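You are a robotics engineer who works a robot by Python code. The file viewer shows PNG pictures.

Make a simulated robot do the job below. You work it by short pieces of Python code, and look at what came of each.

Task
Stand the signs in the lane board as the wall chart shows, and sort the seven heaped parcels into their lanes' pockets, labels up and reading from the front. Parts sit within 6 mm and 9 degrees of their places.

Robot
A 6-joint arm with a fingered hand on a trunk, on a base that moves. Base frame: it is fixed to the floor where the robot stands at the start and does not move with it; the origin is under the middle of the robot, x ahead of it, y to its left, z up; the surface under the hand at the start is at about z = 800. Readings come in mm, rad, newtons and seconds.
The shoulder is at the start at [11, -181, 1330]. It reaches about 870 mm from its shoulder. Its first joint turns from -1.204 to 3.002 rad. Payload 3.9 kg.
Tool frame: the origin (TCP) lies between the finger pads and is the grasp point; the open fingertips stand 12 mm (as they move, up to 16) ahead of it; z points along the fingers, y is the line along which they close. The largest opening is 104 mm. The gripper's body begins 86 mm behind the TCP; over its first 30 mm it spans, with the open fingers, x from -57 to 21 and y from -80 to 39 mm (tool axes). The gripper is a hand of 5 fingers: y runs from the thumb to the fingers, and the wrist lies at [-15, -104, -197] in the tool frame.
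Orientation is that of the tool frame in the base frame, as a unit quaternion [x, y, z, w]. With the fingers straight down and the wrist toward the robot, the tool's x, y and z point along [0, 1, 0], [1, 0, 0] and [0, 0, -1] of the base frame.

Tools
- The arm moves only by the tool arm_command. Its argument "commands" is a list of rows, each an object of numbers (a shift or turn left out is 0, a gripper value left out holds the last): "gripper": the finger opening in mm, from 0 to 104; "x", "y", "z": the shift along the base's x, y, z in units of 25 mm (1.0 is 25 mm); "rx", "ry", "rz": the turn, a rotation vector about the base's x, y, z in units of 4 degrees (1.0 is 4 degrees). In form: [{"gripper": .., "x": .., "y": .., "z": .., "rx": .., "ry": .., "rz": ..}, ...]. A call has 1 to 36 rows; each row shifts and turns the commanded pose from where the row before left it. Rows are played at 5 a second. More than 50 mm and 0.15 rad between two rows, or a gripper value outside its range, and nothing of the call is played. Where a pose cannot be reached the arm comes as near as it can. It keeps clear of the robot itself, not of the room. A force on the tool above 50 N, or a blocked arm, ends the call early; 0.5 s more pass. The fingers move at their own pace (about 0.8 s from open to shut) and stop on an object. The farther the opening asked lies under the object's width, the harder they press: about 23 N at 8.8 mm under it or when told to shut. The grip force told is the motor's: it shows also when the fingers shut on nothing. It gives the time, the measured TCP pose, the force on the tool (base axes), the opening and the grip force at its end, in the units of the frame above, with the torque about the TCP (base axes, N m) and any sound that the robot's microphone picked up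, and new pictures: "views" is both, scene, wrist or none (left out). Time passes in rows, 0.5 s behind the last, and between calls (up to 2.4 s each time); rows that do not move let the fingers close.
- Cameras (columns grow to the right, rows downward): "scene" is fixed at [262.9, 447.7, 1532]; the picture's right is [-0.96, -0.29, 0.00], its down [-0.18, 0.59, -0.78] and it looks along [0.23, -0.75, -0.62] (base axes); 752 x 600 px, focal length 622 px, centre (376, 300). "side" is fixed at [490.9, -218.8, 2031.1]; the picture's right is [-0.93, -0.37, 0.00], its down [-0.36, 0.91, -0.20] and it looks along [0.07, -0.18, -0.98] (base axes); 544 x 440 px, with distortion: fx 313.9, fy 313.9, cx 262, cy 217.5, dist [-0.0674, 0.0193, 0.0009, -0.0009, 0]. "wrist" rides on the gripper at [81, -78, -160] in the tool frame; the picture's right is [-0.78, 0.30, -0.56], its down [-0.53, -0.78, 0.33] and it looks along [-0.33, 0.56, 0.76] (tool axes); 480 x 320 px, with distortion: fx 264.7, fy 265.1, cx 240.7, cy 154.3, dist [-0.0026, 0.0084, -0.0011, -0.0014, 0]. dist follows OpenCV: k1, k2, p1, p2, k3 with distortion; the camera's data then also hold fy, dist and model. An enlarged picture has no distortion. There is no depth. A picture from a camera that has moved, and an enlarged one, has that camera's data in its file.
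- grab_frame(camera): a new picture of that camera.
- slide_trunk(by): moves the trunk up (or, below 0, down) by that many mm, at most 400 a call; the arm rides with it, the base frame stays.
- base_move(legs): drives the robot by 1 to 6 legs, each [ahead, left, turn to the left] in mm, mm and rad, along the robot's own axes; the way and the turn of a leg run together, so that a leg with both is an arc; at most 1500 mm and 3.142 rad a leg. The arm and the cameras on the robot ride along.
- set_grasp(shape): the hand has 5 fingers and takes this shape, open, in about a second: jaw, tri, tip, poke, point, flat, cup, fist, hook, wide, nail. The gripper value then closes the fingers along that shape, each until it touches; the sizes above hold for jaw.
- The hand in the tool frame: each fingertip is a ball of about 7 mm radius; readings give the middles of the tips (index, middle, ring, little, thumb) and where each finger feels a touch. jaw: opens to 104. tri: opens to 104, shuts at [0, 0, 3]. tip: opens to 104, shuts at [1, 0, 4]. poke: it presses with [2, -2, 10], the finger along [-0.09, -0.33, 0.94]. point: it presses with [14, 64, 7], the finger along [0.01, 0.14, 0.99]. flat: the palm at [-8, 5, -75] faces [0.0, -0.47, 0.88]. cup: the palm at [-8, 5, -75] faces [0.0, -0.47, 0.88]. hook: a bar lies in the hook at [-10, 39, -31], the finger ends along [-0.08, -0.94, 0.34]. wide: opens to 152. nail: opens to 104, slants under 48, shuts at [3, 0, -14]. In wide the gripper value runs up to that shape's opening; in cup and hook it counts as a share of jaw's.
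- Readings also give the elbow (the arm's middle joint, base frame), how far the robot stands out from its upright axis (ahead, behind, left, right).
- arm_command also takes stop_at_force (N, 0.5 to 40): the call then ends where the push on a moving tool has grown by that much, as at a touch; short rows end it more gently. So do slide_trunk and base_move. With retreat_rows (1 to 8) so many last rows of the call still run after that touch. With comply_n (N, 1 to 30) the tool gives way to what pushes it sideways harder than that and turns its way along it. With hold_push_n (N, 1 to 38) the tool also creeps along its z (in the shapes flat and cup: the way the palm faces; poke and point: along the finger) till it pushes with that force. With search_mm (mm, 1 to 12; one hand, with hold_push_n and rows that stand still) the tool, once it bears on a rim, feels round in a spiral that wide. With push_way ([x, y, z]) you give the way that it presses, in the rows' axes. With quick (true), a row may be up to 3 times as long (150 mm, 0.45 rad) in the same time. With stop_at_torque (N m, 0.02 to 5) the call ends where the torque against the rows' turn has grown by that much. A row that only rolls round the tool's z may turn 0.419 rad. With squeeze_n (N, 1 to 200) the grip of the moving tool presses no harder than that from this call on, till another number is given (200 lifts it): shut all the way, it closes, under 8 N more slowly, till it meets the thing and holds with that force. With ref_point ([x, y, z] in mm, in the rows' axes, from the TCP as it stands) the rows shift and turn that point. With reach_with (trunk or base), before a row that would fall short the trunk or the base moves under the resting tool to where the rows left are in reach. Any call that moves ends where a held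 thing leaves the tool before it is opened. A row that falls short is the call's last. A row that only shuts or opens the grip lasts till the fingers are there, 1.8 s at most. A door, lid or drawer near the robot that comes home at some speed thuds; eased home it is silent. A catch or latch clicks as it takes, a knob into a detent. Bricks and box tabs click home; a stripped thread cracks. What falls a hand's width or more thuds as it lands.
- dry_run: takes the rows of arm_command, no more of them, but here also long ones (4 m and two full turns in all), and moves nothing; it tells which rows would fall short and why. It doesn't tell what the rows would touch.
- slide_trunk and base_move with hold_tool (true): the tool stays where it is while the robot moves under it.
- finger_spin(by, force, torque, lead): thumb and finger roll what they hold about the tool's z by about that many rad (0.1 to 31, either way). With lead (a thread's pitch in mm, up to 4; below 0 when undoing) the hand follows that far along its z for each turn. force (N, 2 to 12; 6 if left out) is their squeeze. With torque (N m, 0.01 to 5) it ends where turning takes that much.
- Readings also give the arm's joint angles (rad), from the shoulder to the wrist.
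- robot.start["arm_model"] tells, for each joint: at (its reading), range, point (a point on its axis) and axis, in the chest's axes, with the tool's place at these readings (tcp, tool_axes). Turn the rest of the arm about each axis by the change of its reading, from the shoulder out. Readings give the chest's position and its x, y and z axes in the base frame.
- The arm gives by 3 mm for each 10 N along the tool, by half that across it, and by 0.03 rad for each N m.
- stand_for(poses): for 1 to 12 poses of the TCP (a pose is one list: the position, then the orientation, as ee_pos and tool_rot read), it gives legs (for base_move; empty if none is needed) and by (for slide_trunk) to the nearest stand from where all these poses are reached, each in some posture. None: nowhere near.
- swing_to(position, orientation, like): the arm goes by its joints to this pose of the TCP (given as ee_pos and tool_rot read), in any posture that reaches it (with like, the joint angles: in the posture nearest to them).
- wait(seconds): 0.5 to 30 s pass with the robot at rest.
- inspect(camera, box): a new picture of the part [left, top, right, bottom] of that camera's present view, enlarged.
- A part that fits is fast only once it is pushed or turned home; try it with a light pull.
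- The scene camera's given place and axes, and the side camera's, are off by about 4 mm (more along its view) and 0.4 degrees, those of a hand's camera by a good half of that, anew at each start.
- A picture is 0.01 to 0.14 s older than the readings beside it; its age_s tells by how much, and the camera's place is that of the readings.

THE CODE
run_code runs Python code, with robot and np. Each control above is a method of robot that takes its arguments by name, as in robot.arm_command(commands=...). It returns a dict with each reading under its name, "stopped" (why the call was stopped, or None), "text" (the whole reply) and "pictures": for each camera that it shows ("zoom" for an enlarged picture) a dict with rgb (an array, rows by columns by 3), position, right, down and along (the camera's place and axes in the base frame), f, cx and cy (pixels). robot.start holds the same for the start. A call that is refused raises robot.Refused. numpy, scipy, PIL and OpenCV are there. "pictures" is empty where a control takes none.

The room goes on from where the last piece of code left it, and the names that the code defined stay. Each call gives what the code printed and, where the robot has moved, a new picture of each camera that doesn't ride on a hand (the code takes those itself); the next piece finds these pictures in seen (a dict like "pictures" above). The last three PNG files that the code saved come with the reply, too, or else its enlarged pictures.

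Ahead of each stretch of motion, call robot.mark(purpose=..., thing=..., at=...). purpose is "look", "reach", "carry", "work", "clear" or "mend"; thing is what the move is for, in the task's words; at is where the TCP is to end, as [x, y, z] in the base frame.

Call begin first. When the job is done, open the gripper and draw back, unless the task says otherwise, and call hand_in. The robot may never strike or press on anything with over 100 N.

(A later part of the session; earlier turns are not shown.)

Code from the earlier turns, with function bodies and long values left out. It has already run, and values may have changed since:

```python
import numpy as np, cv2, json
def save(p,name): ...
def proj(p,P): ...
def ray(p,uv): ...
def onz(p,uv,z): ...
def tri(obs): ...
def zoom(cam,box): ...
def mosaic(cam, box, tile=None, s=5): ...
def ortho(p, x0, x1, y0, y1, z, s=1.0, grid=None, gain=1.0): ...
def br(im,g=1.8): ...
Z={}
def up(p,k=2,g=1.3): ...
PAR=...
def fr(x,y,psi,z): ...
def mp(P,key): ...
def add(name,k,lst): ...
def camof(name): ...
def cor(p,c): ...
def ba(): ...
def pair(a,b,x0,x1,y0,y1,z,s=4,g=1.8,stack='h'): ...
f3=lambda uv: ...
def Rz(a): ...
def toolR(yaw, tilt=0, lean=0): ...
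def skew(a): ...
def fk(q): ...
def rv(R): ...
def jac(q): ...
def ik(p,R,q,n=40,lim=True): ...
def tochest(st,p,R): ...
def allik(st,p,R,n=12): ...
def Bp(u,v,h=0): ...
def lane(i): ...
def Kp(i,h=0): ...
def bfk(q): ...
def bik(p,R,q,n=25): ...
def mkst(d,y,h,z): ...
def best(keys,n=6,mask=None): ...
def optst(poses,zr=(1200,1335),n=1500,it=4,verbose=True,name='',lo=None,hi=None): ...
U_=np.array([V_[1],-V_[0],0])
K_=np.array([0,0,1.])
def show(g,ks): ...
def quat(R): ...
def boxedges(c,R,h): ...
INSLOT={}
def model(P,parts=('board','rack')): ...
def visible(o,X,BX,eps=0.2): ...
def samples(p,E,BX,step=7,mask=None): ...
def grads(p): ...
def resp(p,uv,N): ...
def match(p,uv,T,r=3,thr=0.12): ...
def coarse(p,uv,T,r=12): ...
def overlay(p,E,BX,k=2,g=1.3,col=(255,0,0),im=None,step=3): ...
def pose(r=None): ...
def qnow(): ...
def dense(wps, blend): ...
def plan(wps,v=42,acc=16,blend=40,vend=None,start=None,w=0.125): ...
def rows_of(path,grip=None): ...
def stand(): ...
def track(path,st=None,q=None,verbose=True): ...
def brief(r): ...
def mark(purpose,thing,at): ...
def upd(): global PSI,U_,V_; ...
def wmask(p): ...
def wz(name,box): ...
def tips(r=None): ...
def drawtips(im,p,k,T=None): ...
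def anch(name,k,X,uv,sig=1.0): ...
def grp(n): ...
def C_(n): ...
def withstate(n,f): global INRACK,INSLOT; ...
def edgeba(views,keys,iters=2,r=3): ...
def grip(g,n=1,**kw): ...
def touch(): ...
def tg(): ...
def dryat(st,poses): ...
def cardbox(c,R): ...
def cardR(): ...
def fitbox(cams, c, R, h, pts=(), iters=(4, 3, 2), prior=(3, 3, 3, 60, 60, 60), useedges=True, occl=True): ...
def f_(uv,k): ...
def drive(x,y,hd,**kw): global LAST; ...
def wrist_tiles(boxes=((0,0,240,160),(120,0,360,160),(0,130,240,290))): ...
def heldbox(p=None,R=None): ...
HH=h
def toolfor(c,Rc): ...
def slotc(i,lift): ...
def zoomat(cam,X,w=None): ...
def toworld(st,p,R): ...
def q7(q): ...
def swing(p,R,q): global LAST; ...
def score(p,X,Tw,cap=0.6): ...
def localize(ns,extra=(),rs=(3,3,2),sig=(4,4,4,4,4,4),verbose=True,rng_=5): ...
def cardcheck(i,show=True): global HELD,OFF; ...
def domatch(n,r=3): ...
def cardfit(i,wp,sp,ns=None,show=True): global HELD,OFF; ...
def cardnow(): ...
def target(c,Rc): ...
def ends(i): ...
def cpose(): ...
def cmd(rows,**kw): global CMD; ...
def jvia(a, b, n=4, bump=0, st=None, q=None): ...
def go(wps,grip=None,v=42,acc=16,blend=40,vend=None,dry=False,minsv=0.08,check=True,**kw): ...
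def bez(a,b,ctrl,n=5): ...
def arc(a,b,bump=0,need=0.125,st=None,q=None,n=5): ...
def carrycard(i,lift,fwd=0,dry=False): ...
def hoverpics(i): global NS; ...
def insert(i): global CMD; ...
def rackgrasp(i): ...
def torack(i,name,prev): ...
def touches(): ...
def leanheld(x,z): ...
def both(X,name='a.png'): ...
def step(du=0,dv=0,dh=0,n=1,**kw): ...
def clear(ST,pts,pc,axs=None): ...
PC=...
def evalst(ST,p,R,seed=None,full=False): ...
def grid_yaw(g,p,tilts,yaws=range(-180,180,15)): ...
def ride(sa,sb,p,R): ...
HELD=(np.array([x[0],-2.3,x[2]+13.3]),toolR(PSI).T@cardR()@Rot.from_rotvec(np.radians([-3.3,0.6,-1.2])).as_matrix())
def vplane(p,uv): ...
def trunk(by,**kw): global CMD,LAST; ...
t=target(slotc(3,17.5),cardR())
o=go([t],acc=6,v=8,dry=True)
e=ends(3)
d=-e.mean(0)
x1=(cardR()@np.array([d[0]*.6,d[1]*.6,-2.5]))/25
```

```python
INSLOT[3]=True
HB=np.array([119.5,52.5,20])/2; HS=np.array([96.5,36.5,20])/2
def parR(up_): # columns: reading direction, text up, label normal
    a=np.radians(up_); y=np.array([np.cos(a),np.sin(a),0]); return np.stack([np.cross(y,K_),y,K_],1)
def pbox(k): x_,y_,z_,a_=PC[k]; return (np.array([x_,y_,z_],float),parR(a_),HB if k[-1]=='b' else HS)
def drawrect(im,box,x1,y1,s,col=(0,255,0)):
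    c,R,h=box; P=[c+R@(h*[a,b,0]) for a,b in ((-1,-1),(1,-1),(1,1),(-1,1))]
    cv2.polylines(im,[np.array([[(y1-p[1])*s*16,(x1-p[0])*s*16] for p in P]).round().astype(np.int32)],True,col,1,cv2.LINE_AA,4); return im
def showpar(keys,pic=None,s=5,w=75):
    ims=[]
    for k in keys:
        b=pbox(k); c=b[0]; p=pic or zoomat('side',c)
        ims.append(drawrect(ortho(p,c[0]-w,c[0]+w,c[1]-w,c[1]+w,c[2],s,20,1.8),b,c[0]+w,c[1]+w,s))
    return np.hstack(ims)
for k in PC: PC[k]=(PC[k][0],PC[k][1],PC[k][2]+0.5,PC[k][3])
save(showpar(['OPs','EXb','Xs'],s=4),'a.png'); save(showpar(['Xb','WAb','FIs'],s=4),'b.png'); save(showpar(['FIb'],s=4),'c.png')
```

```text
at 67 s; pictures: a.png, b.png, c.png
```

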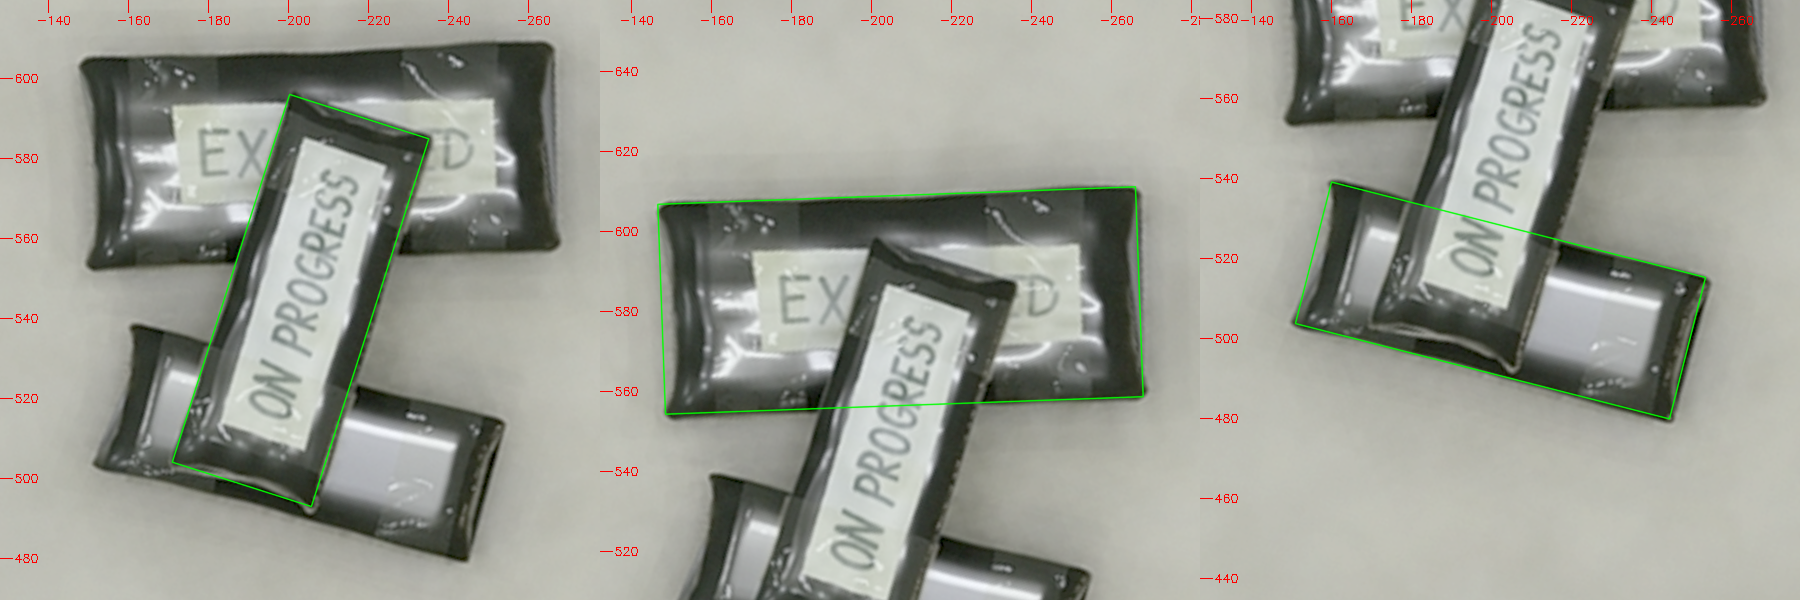

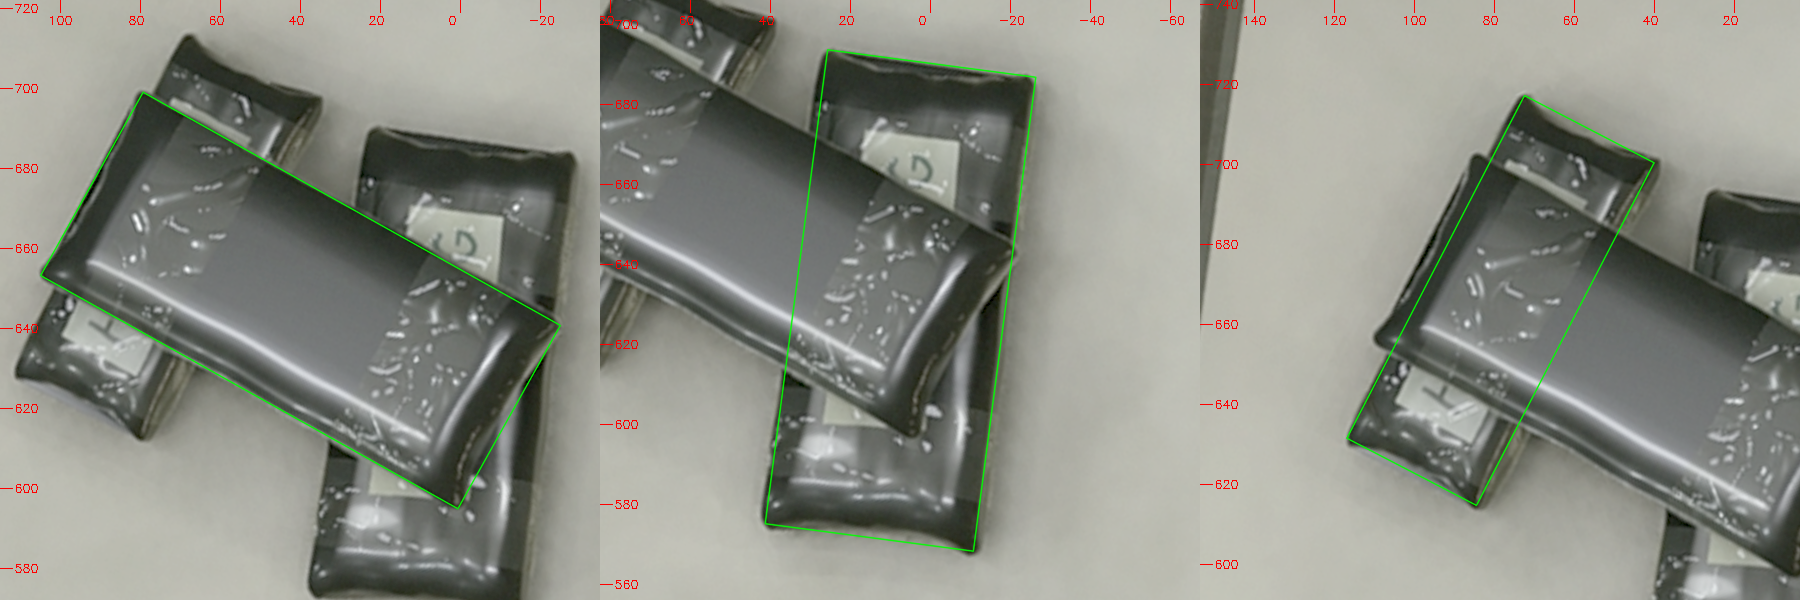

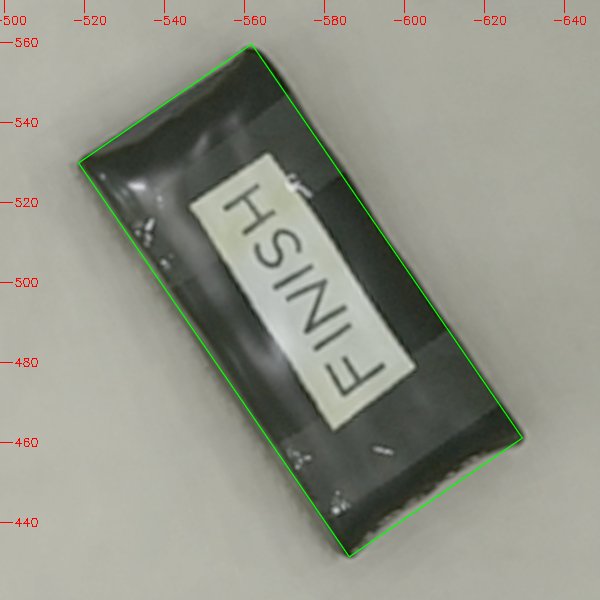

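```python
def arc(a,b,bump=0,need=0.125,st=None,q=None,n=5,wall=20):
    st=stand() if st is None else st
    qa,e,sva=ik(*tochest(st,*a),qnow() if q is None else q); d=b[0]-a[0]; nrm=np.cross(K_,d); nrm/=np.linalg.norm(nrm)+1e-9; best=None
    for off in (0,25,-25,50,-50,75,-75,100,-100,130,-130,160,-160,200,-200,250,-250):
        W=bez(a,b,(a[0]+b[0])/2+off*nrm+2*bump*K_,13); _,o=track([a]+W+[b],st,qa,False)
        s=min(o[:,1].min()/min(need,o[0,1]-.004,o[-1,1]-.004),o[:,2].min()/0.05,(o[:,3].min()+8)/6,o[:,4].min()/min(wall+8,o[0,4]-1,o[-1,4]-1)) if o[:,0].max()<1e-3 else -1
        if best is None or s>best[0]: best=(s,off)
        if s>=1: break
    print('arc bow',best); return bez(a,b,(a[0]+b[0])/2+best[1]*nrm+2*bump*K_,n)
def pgrasp(k,dz=5.0): x_,y_,z_,a_=PC[k]; return np.array([x_,y_,z_+dz+0.8]),toolR(a_)
p,R=cpose(); a=(p+[0,0,36]-4*U_,toolR(-7,0,3)); g=pgrasp('OPs',4.5); b=(g[0]+[0,0,48],g[1])
W=[a]+arc(a,b,bump=10)+[b,g]; BL=[12,60,60,60,60,60,16]
o=go(W,blend=BL,vend=9,dry=True); print(o[:,4].round()); print(np.array([w[0] for w in go.path]).round())
```

```text
arc bow (1.125976653750897, -75)
track n=22 err 0.000 sv 0.14 jm 0.27 col 20 wall 21 tab 143 dq 0.24 q end [ 0.63 -0.13  1.1   0.25 -1.18 -0.59]
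every row is in reach [0.14 0.16 0.17 0.19 0.21 0.24 0.27 0.3  0.33 0.37 0.4  0.43 0.46 0.48 0.5  0.51 0.51 0.5  0.48 0.45 0.42 0.4  0.39]
[ 21.  29.  33.  30.  34.  43.  57.  75.  97. 122. 150. 180. 211. 243. 268. 283. 297. 310. 322. 332. 333. 333. 332.]
[[ 742. -880.  860.]
 [ 742. -878.  874.]
 [ 742. -865.  897.]
 [ 737. -824.  898.]
 [ 732. -784.  899.]
 [ 727. -744.  900.]
 [ 720. -704.  901.]
 [ 712. -664.  901.]
 [ 703. -624.  902.]
 [ 694. -584.  901.]
 [ 683. -545.  901.]
 [ 672. -506.  900.]
 [ 659. -467.  900.]
 [ 646. -429.  898.]
 [ 631. -391.  897.]
 [ 616. -353.  895.]
 [ 600. -316.  893.]
 [ 582. -279.  891.]
 [ 564. -243.  889.]
 [ 549. -212.  886.]
 [ 544. -203.  864.]
 [ 544. -203.  847.]
 [ 544. -203.  838.]]
at 67 s; pictures: scene, side
```

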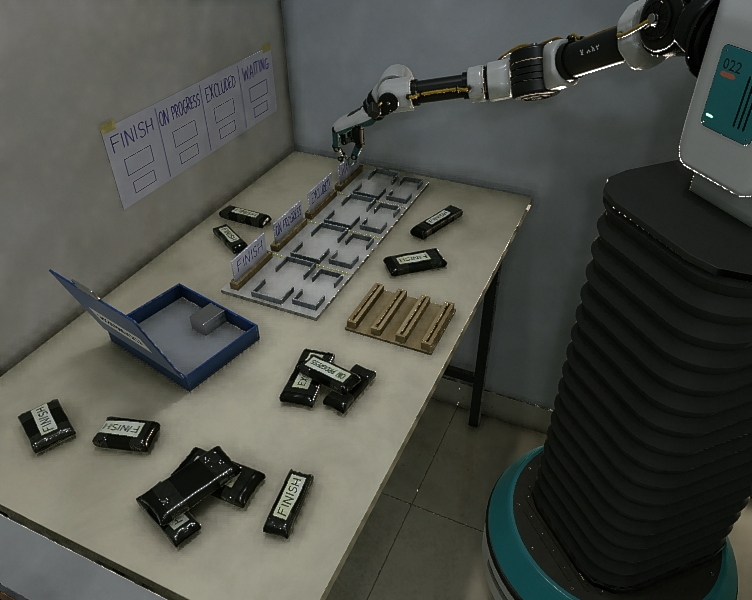

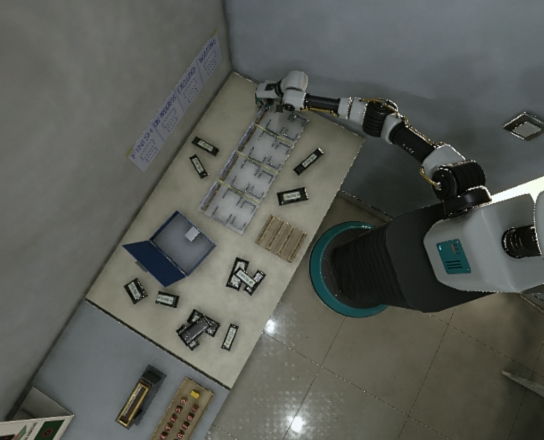

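```python
mark('clear','WAITING sign',pose()[0]); grip(24)
mark('reach','ON PROGRESS parcel',g[0]); go(W,grip=lambda i,n,p:(54 if i>=6 else None),blend=BL,vend=9); touch()
def boxview(box,name='a.png',extra=None):
    c,R,h=box; E=np.array([(c+R@(h*[a,b,0]),c+R@(h*[a2,b2,0])) for (a,b),(a2,b2) in (((-1,-1),(1,-1)),((1,-1),(1,1)),((1,1),(-1,1)),((-1,1),(-1,-1)))]+[(c+R@(h*[a,b,-1]),c+R@(h*[a,b,1])) for a in (-1,1) for b in (-1,1)])
    a=zoomat('scene',c); w=cor(zoom('wrist',[90,100,330,270]),'wrist')
    A=drawtips(overlay(a,E,[],1,1.7),a,1); B=drawtips(overlay(w,E,[],2,1.7),w,2)
    save(np.hstack([np.pad(A,((0,40),(0,0),(0,0))),B]),name)
boxview(pbox('OPs')); save(up(zoomat('scene',slotc(2,0),200),1),'b.png')
```

```text
t 68.8 pos [ 743.3 -878.4  860.1] yaw -0.3 z [ 0.058  0.018 -0.998] F [1.1, 0.0, 0.1] M [0.0, -0.01, 0.0] w 24.7 grip 0.0 chest z 1283.4 
   ['mean force: [0.17, -0.01, 0.67]', "joints allow a turn about the tool's z of: [1.222, 0.0]"]
track n=22 err 0.000 sv 0.14 jm 0.27 col 19 wall 21 tab 143 dq 0.24 q end [ 0.63 -0.13  1.1   0.25 -1.18 -0.59]
t 74.3 pos [ 544.1 -201.5  838.5] yaw 72.3 z [-0.    -0.002 -1.   ] F [-0.2, 0.0, 0.4] M [-0.02, -0.01, 0.03] w 51.9 grip 0.1 chest z 1282.6 
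   ["joints allow a turn about the tool's z of: [0.524, -0.698]"]
   miss [-0.4  1.5  0.7] [-0.11  0.02 -0.02]
['fingertips: [[8.7, 33.5, 3.8], [-7.7, 33.8, 3.9], [-25.1, -7.2, -55.7], [-36.6, -8.7, -62.4], [0.1, -35.1, 3.1]]']
at 74 s; pictures: scene, side, a.png, b.png
```

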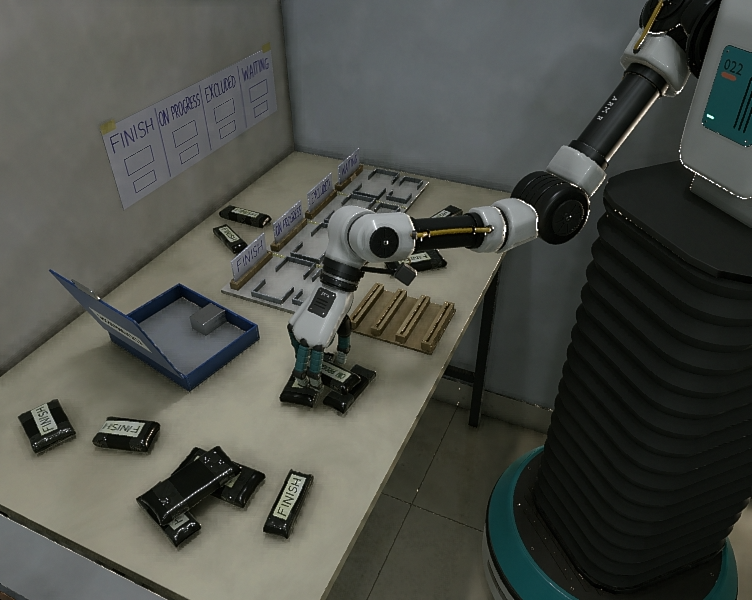

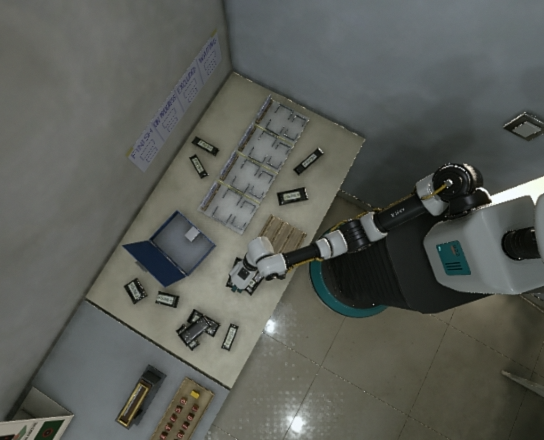

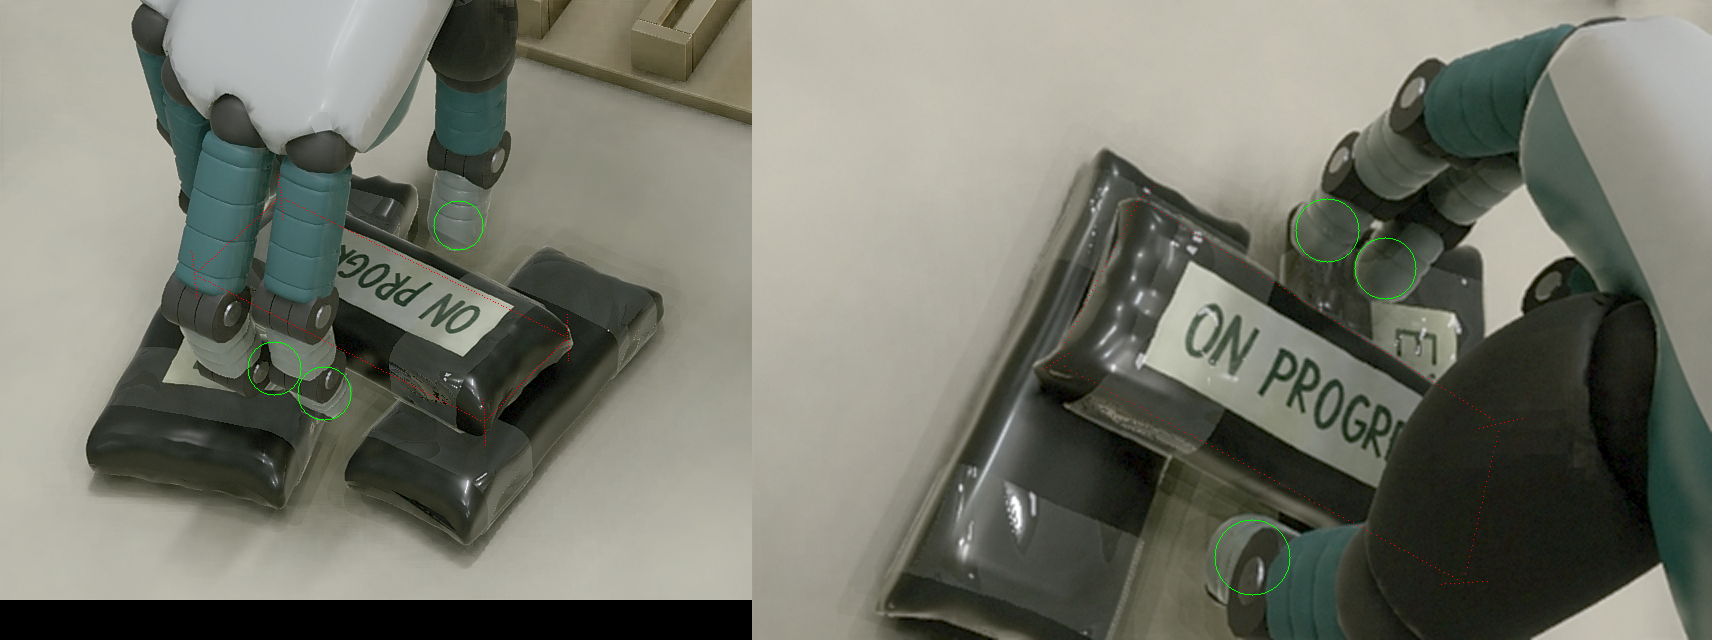

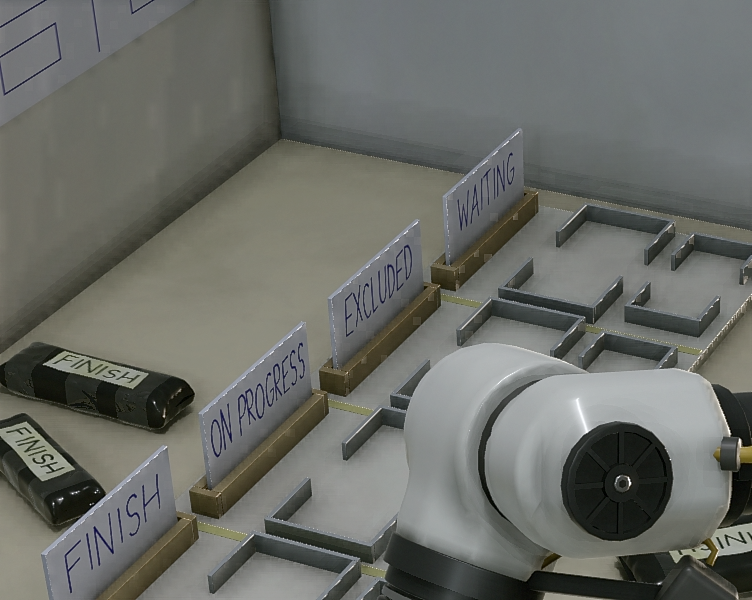

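```python
a=zoomat('scene',pbox('OPs')[0]); w=cor(zoom('wrist',[90,100,330,270]),'wrist')
print(tri([(a,(465,356)),(w,f_((1188-752,261),2))]),tri([(a,(513,307)),(w,f_((1143-752,365),2))]))
grip(0,squeeze_n=15); touch()
boxview(pbox('OPs'))
```

```text
(array([ 512.96915083, -184.29019592,  840.37061972]), [0.645044289910029, 0.6450442899100045]) (array([ 507.02194979, -205.29577208,  839.72920453]), [0.619346111114026, 0.6193461111138646])
t 75.6 pos [ 544.5 -202.   838.7] yaw 72.3 z [-0.    -0.002 -1.   ] F [-0.1, -0.3, 0.4] M [0.01, 0.01, 0.04] w 34.3 grip 15.6 chest z 1282.6 
   ['mean force: [-0.29, 0.01, 0.16]', 'touch: [[7.9, 18.3, 3.9], [-9.3, 18.2, 4.1], -, -, [0.7, -19.4, 3.1]]', "joints allow a turn about the tool's z of: [0.524, -0.698]"]
['fingertips: [[8.4, 22.3, 3.6], [-9.5, 22.5, 3.1], [-24.5, -6.9, -58.3], [-35.9, -8.2, -63.5], [0.4, -23.6, 3.5]]', 'touch: [[7.9, 18.3, 3.9], [-9.3, 18.2, 4.1], -, -, [0.7, -19.4, 3.1]]']
at 76 s; pictures: scene, side, a.png
```

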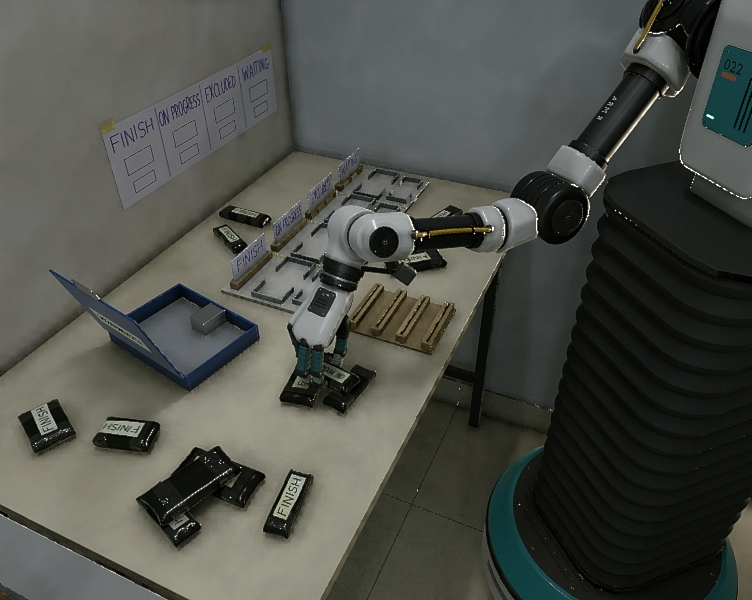

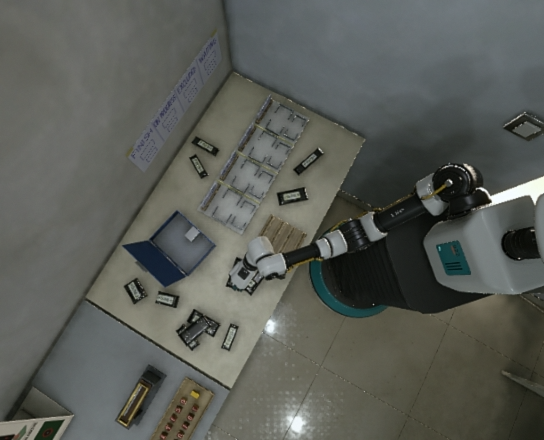

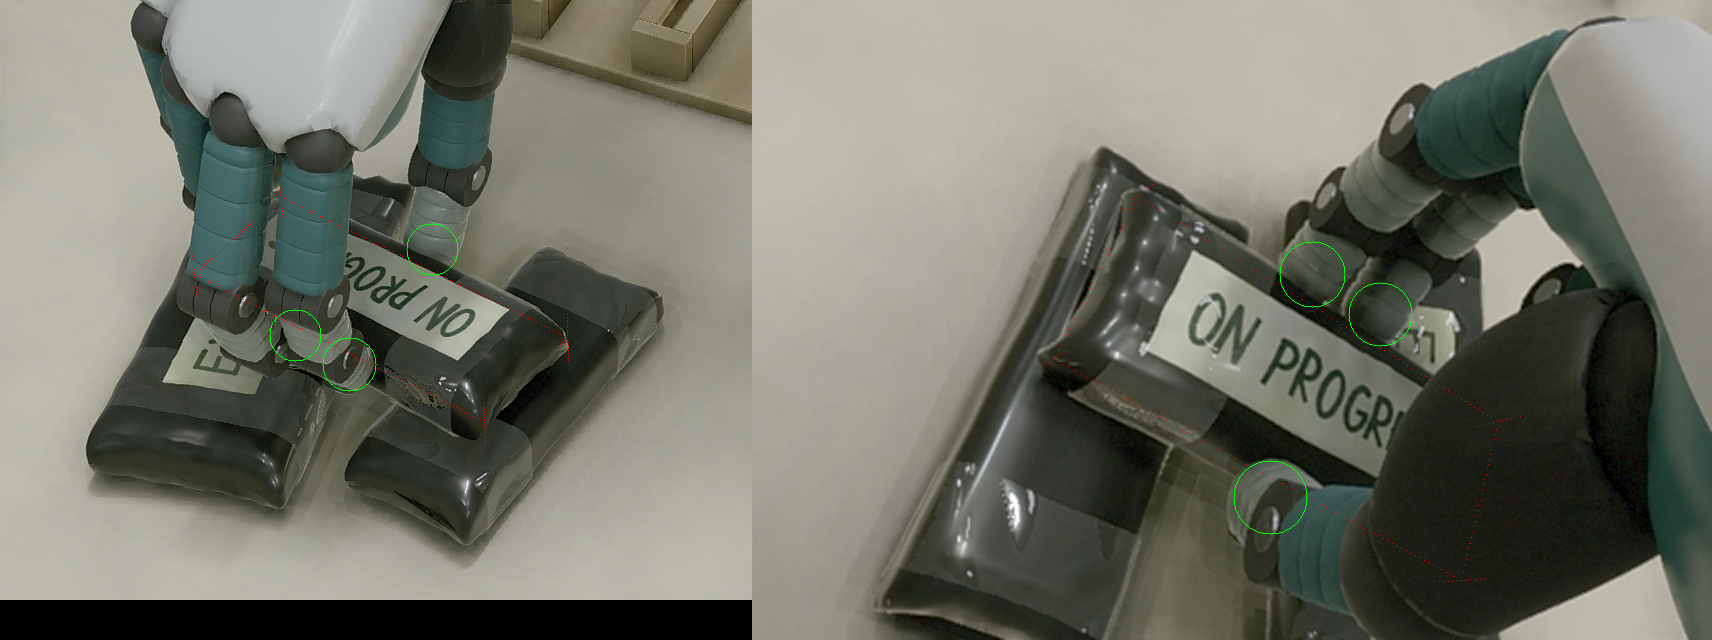

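```python
HB=np.array([119.5,53.3,18.8])/2; HS=np.array([97,37.4,18.8])/2; ZT=PAR['zt']
for k in PC: PC[k]=(PC[k][0],PC[k][1],ZT+9.4+(18.8 if PC[k][2]>825 else 0),PC[k][3])
def pgrasp(k,dz=4.5): x_,y_,z_,a_=PC[k]; return np.array([x_,y_,z_+dz+0.8]),toolR(a_)
OFF=(np.array([-0.8,-0.4,-1.0]),np.eye(3))
def setheld(box):
    global HELD,HH
    p,R=pose(); p=p+OFF[0]; c,Rb,HH=box; cl=R.T@(c-p); t=touches()
    if all(t[j] is not None for j in (0,1,4)): cl[1]=((t[0][1]+t[1][1])/2+t[4][1])/2
    # the pinch squares the parcel to the fingers
    Rl=R.T@Rb; y=np.array([0,np.sign(Rl[1,1]),0.]); z=Rl[:,2]-y*(y@Rl[:,2]); z/=np.linalg.norm(z); HELD=(cl,np.stack([np.cross(y,z),y,z],1)); print('held',cl.round(1))
def pocket(i,s,lift=0): return Bp(lane(i),PAR['vb' if s=='b' else 'vs'],9.4+lift)
def carrypar(i,s,lift=40,dry=False,hov=18,bump=10,need=0.125):
    p,R=cpose(); t=target(pocket(i,s,hov),cardR()); a=(p+[0,0,lift],R); b=(t[0]+[0,0,22],t[1])
    W=[a]+arc(a,b,bump=bump,need=need)+[b,t]; return go(W,blend=[16]+[60]*5+[14],acc=12,vend=9,dry=dry)
setheld(pbox('OPs'))
mark('carry','ON PROGRESS parcel',target(pocket(1,'s'),cardR())[0]); carrypar(1,'s',lift=32); touch()
def parcheck(i,s,name='a.png'):
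    global OFF
    ns=wrist_tiles(((90,100,330,270),(0,0,240,160),(0,130,240,290))); pt,Rt=localize(ns,[heldbox()]+PLACED); p,R=pose(); OFF=(pt-p,Rt@R.T)
    c,Rc=cardnow(); print('parcel in pocket frame',(cardR().T@(c-pocket(i,s))).round(1),np.degrees(rv(cardR().T@Rc)).round(1))
    h=HH; E=np.array([(c+Rc@(h*[a,b,0]),c+Rc@(h*[a2,b2,0])) for (a,b),(a2,b2) in (((-1,-1),(1,-1)),((1,-1),(1,1)),((1,1),(-1,1)),((-1,1),(-1,-1)))]+[(c+Rc@(h*[a,b,-1]),c+Rc@(h*[a,b,1])) for a in (-1,1) for b in (-1,1)])
    E0,BX=model(PAR); a=zoomat('scene',c); w=C_(ns[0]); BX=BX+[(c,Rc,h)]
    A=overlay(a,E,[],2,col=(0,255,0),im=up(a,2,1.7).copy()); B=overlay(w,E,[],3,col=(0,255,0),im=overlay(w,E0,BX,3,1.7))
    save(A[200:1000,250:1250],'a.png'); save(B,'b.png'); parcheck.v=(a,w)
PLACED=[]
parcheck(1,'s')
```

```text
held [-0.9 -0.6  7. ]
arc bow (1.845356793290217, 0)
track n=16 err 0.000 sv 0.40 jm 0.28 col 3 wall 163 tab 121 dq 0.13 q end [ 0.12  0.46  1.62  0.   -1.28  0.84]
t 79.3 pos [ 631.2 -571.7  846.2] yaw -7.5 z [-0.003 -0.005 -1.   ] F [-0.1, -0.3, -0.3] M [-0.02, 0.02, -0.01] w 31.4 grip 14.6 chest z 1283.1 
   ['touch: [[9.5, 18.0, 3.9], [-9.0, 18.7, 4.3], -, -, [-0.2, -19.5, 3.3]]', "joints allow a turn about the tool's z of: [2.094, -2.269]"]
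   miss [-0.1 -0.2  0.2] [-0.29  0.18  0.22]
['fingertips: [[9.1, 21.8, 3.7], [-7.9, 21.9, 2.7], [-25.4, -4.6, -66.2], [-36.9, -4.9, -70.3], [0.4, -23.6, 3.5]]', 'touch: [[9.5, 18.0, 3.9], [-9.0, 18.7, 4.3], -, -, [-0.2, -19.5, 3.3]]']
localize w14 n 1523 med 0.24 TCP offset [-0.2 -0.6  0.4] rot deg [ 0.04  0.   -0.02]
parcel in pocket frame [ 0.4  0.5 19.6] [-0.1 -0.3  0.2]
at 79 s; pictures: scene, side, a.png, b.png
```

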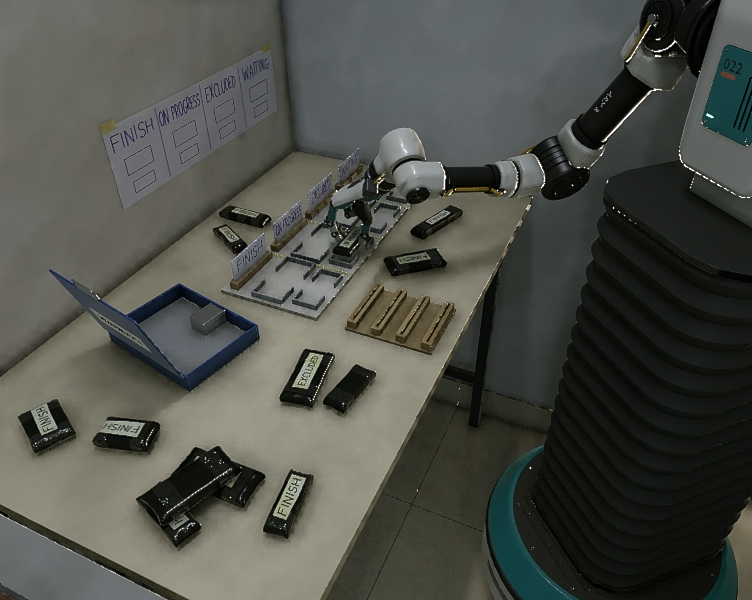

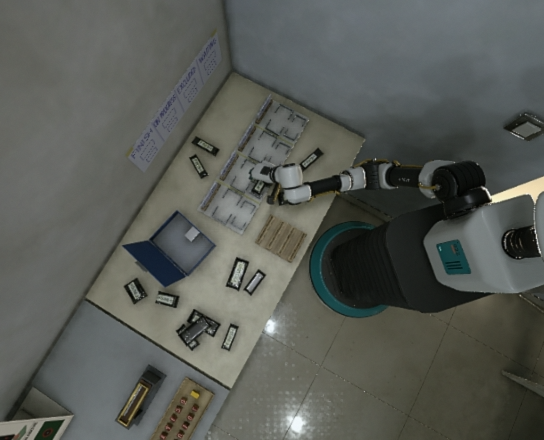

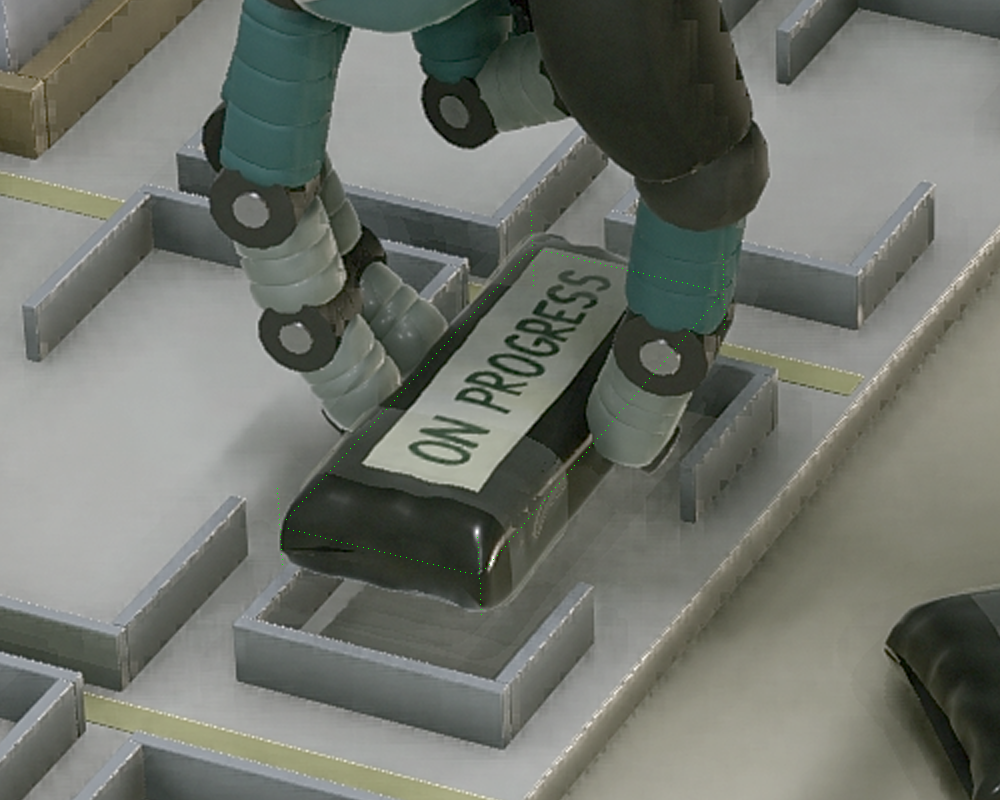

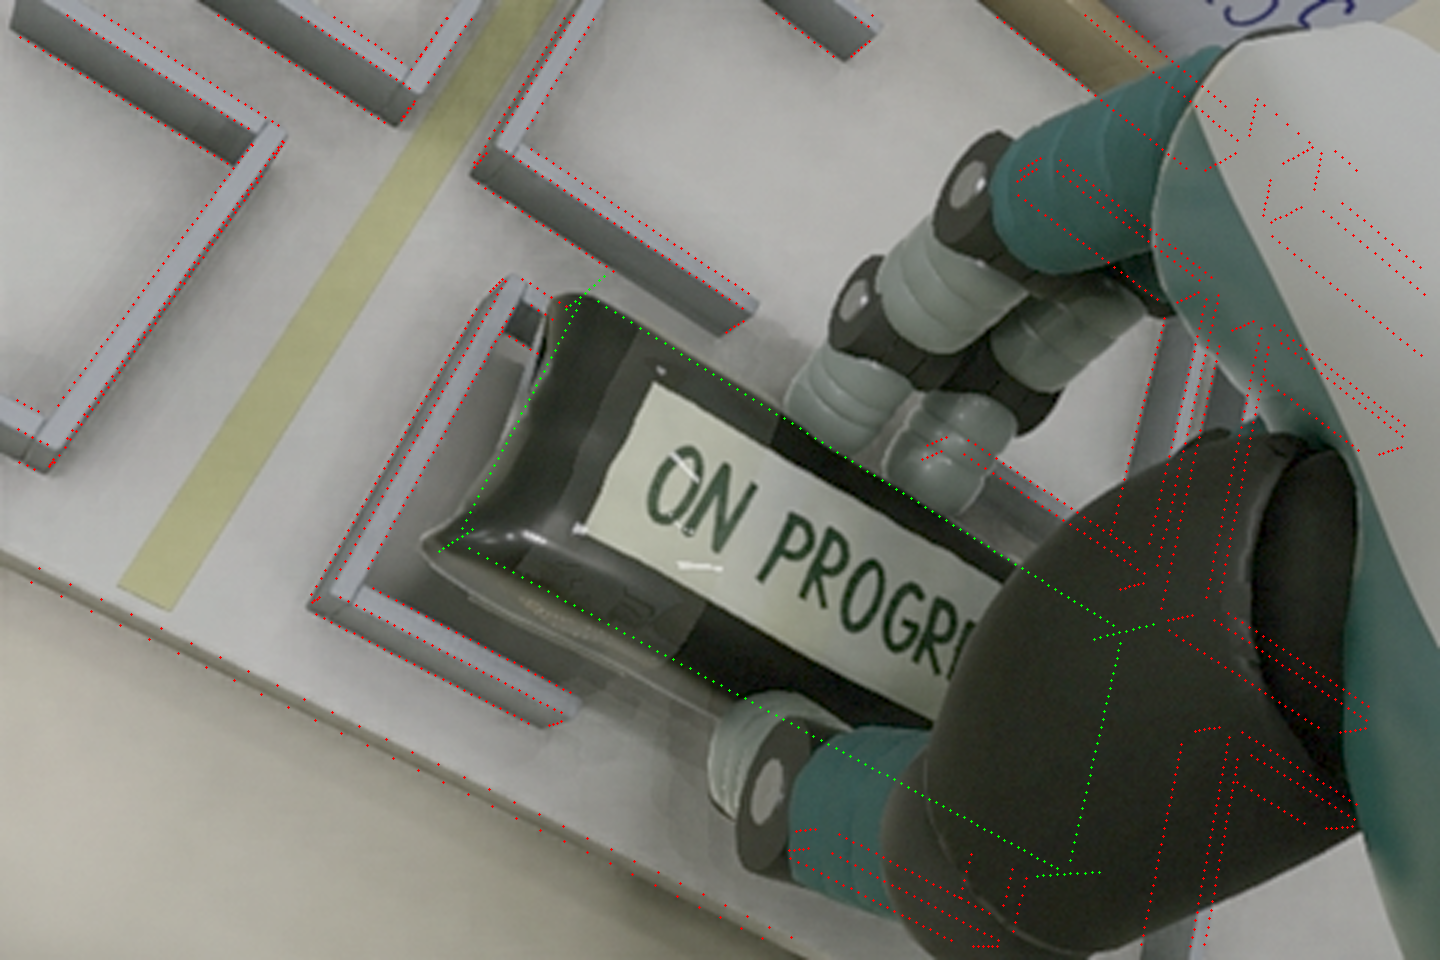

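```python
def setdown(i,s,du=0,dv=0,dyaw=0,over=1.2,F=5):
    c,Rc=cardnow(); d=cardR().T@(pocket(i,s)-c); w=np.degrees(rv(cardR()@Rc.T))+[0,0,dyaw]
    n=int(np.ceil((-d[2]+over)/5)); rows=[]
    for k in range(n):
        x_=cardR()@np.array([(d[0]+du)*(k==0),(d[1]+dv)*(k==0),(d[2]-over)/n])/25; row=dict(x=float(x_[0]),y=float(x_[1]),z=float(x_[2]))
        if k==0: row.update(rx=float(w[0]/4),ry=float(w[1]/4),rz=float(w[2]/4))
        rows.append(row)
    cmd(rows,stop_at_force=F); c,Rc=cardnow(); e=cardR().T@(c-pocket(i,s)); print('   in pocket frame',e.round(1)); return e
setdown(1,'s',du=0.8)
save(np.hstack([up(zoomat('scene',pocket(1,'s')),1,1.6),cv2.resize(br(zoom('wrist',[90,100,330,270])['rgb'],1.6),(900,600))]),'a.png')
save(showpar(['EXb','Xs'],s=4),'b.png')
```

```text
t 80.6 pos [ 630.2 -571.   827.8] yaw -8.0 z [ 0.003  0.005 -1.   ] F [0.5, -0.7, 2.6] M [0.03, 0.01, -0.02] w 31.5 grip 15.4 chest z 1283.2 
   ['touch: [[9.2, 18.3, 3.6], [-7.5, 16.9, 4.4], -, -, [-0.1, -20.4, 3.0]]', "joints allow a turn about the tool's z of: [1.92, -2.269]"]
   in pocket frame [-0.2 -0.5  1.2]
at 81 s; pictures: scene, side, a.png, b.png
```

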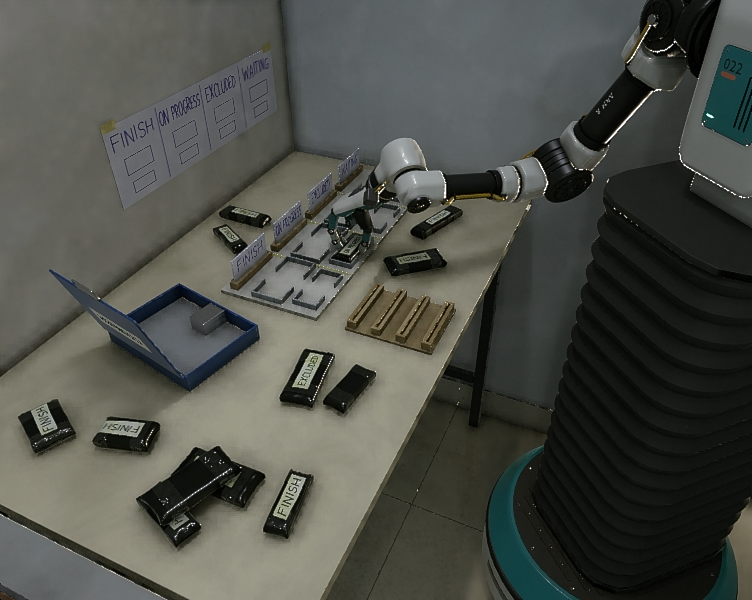

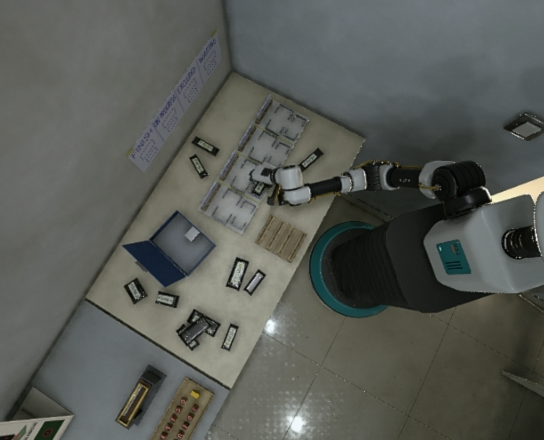

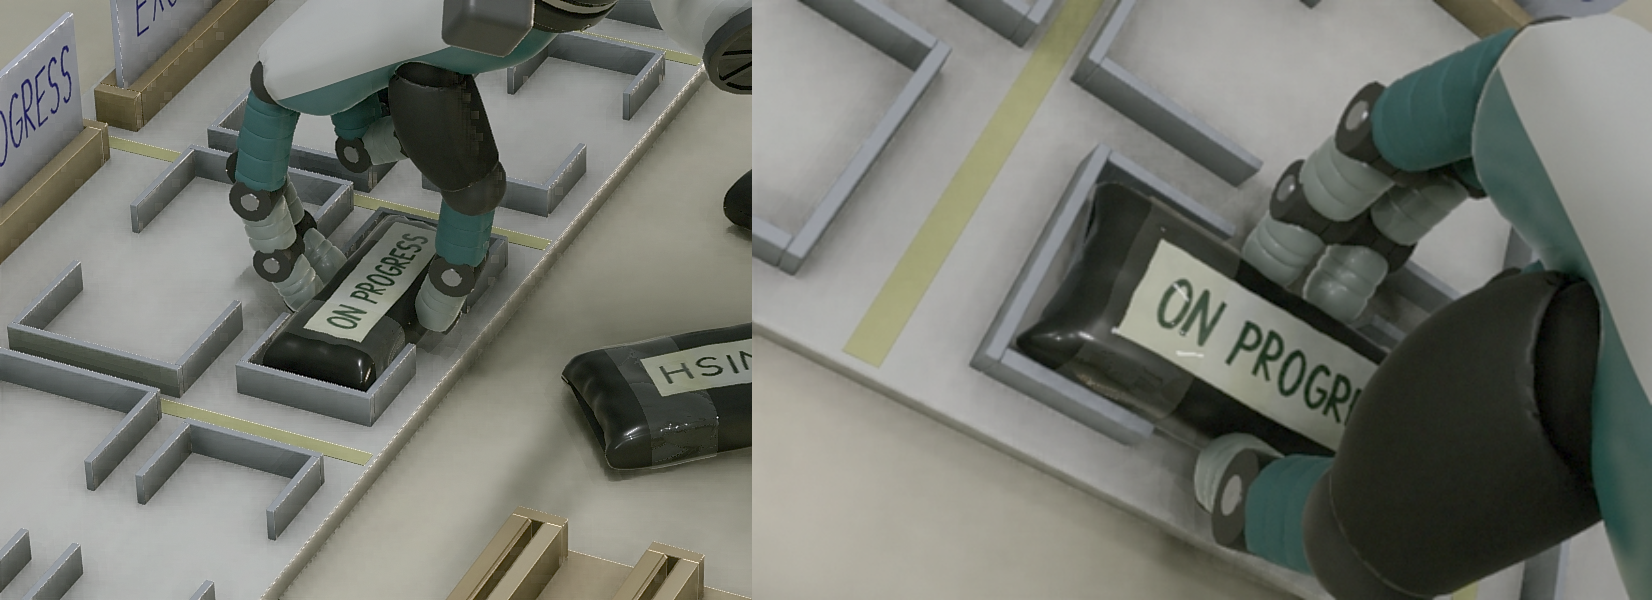

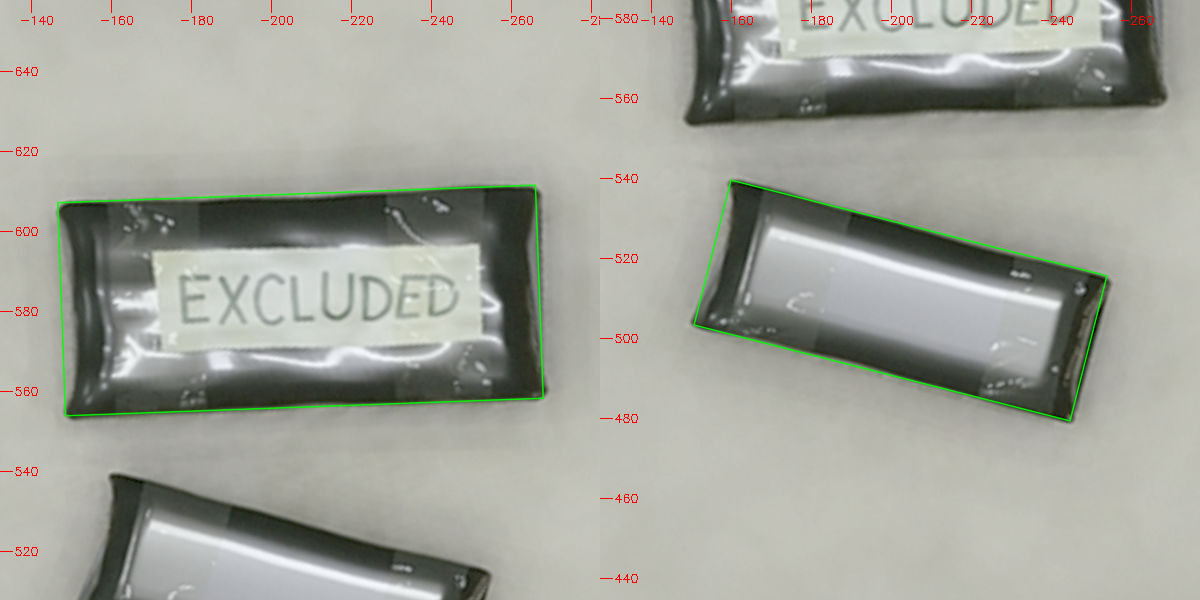

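```python
PLACED.append((pocket(1,'s'),cardR(),HS))
def topar(k,prev,name,rel,op,g=None,lift=32,hov=42,bump=8,dry=False,need=0.125):
    p,R=cpose(); a=(p+[0,0,lift],R); g=g or pgrasp(k); b=(g[0]+[0,0,hov],g[1])
    W=[a]+arc(a,b,bump=bump,need=need)+[b,g]; BL=[12,60,60,60,60,60,14]; o=go(W,blend=BL,vend=9,dry=True)
    if dry: return
    if rel: mark('clear',prev,p); grip(rel)
    mark('reach',name,g[0]); go(W,grip=lambda i,n,p:(op if i>=2 else None),blend=BL,vend=9); touch()
topar('EXb','ON PROGRESS parcel','EXCLUDED parcel',48,68)
boxview(pbox('EXb'))
```

```text
arc bow (2.5362523856252457, -50)
track n=14 err 0.000 sv 0.25 jm 0.14 col 7 wall 164 tab 120 dq 0.11 q end [ 0.72 -0.25  0.65 -0.74 -0.99  1.03]
every row is in reach [0.46 0.45 0.45 0.47 0.49 0.49 0.48 0.47 0.44 0.41 0.37 0.33 0.29 0.27 0.25]
t 81.9 pos [ 630.4 -570.8  825.5] yaw -8.0 z [ 0.     0.006 -1.   ] F [0.7, -0.3, 0.3] M [-0.03, 0.0, -0.01] w 48.4 grip 0.1 chest z 1283.1 
   ['mean force: [0.0, -0.14, 1.26]', "joints allow a turn about the tool's z of: [1.92, -2.269]"]
track n=14 err 0.000 sv 0.25 jm 0.14 col 7 wall 164 tab 120 dq 0.11 q end [ 0.72 -0.25  0.66 -0.74 -0.99  1.02]
t 85.2 pos [ 581.5 -207.6  816.5] yaw 2.1 z [-0.004 -0.001 -1.   ] F [1.0, 0.3, -0.3] M [0.03, 0.0, 0.01] w 66.6 grip 0.0 chest z 1282.0 
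   ["joints allow a turn about the tool's z of: [0.349, -1.571]"]
   miss [-1.2 -0.4 -0.7] [-0.09  0.24  0.01]
['fingertips: [[9.1, 41.0, 4.3], [-7.9, 40.8, 3.1], [-24.3, -7.2, -54.8], [-36.2, -8.1, -63.0], [0.2, -42.2, 3.4]]']
at 85 s; pictures: scene, side, a.png
```

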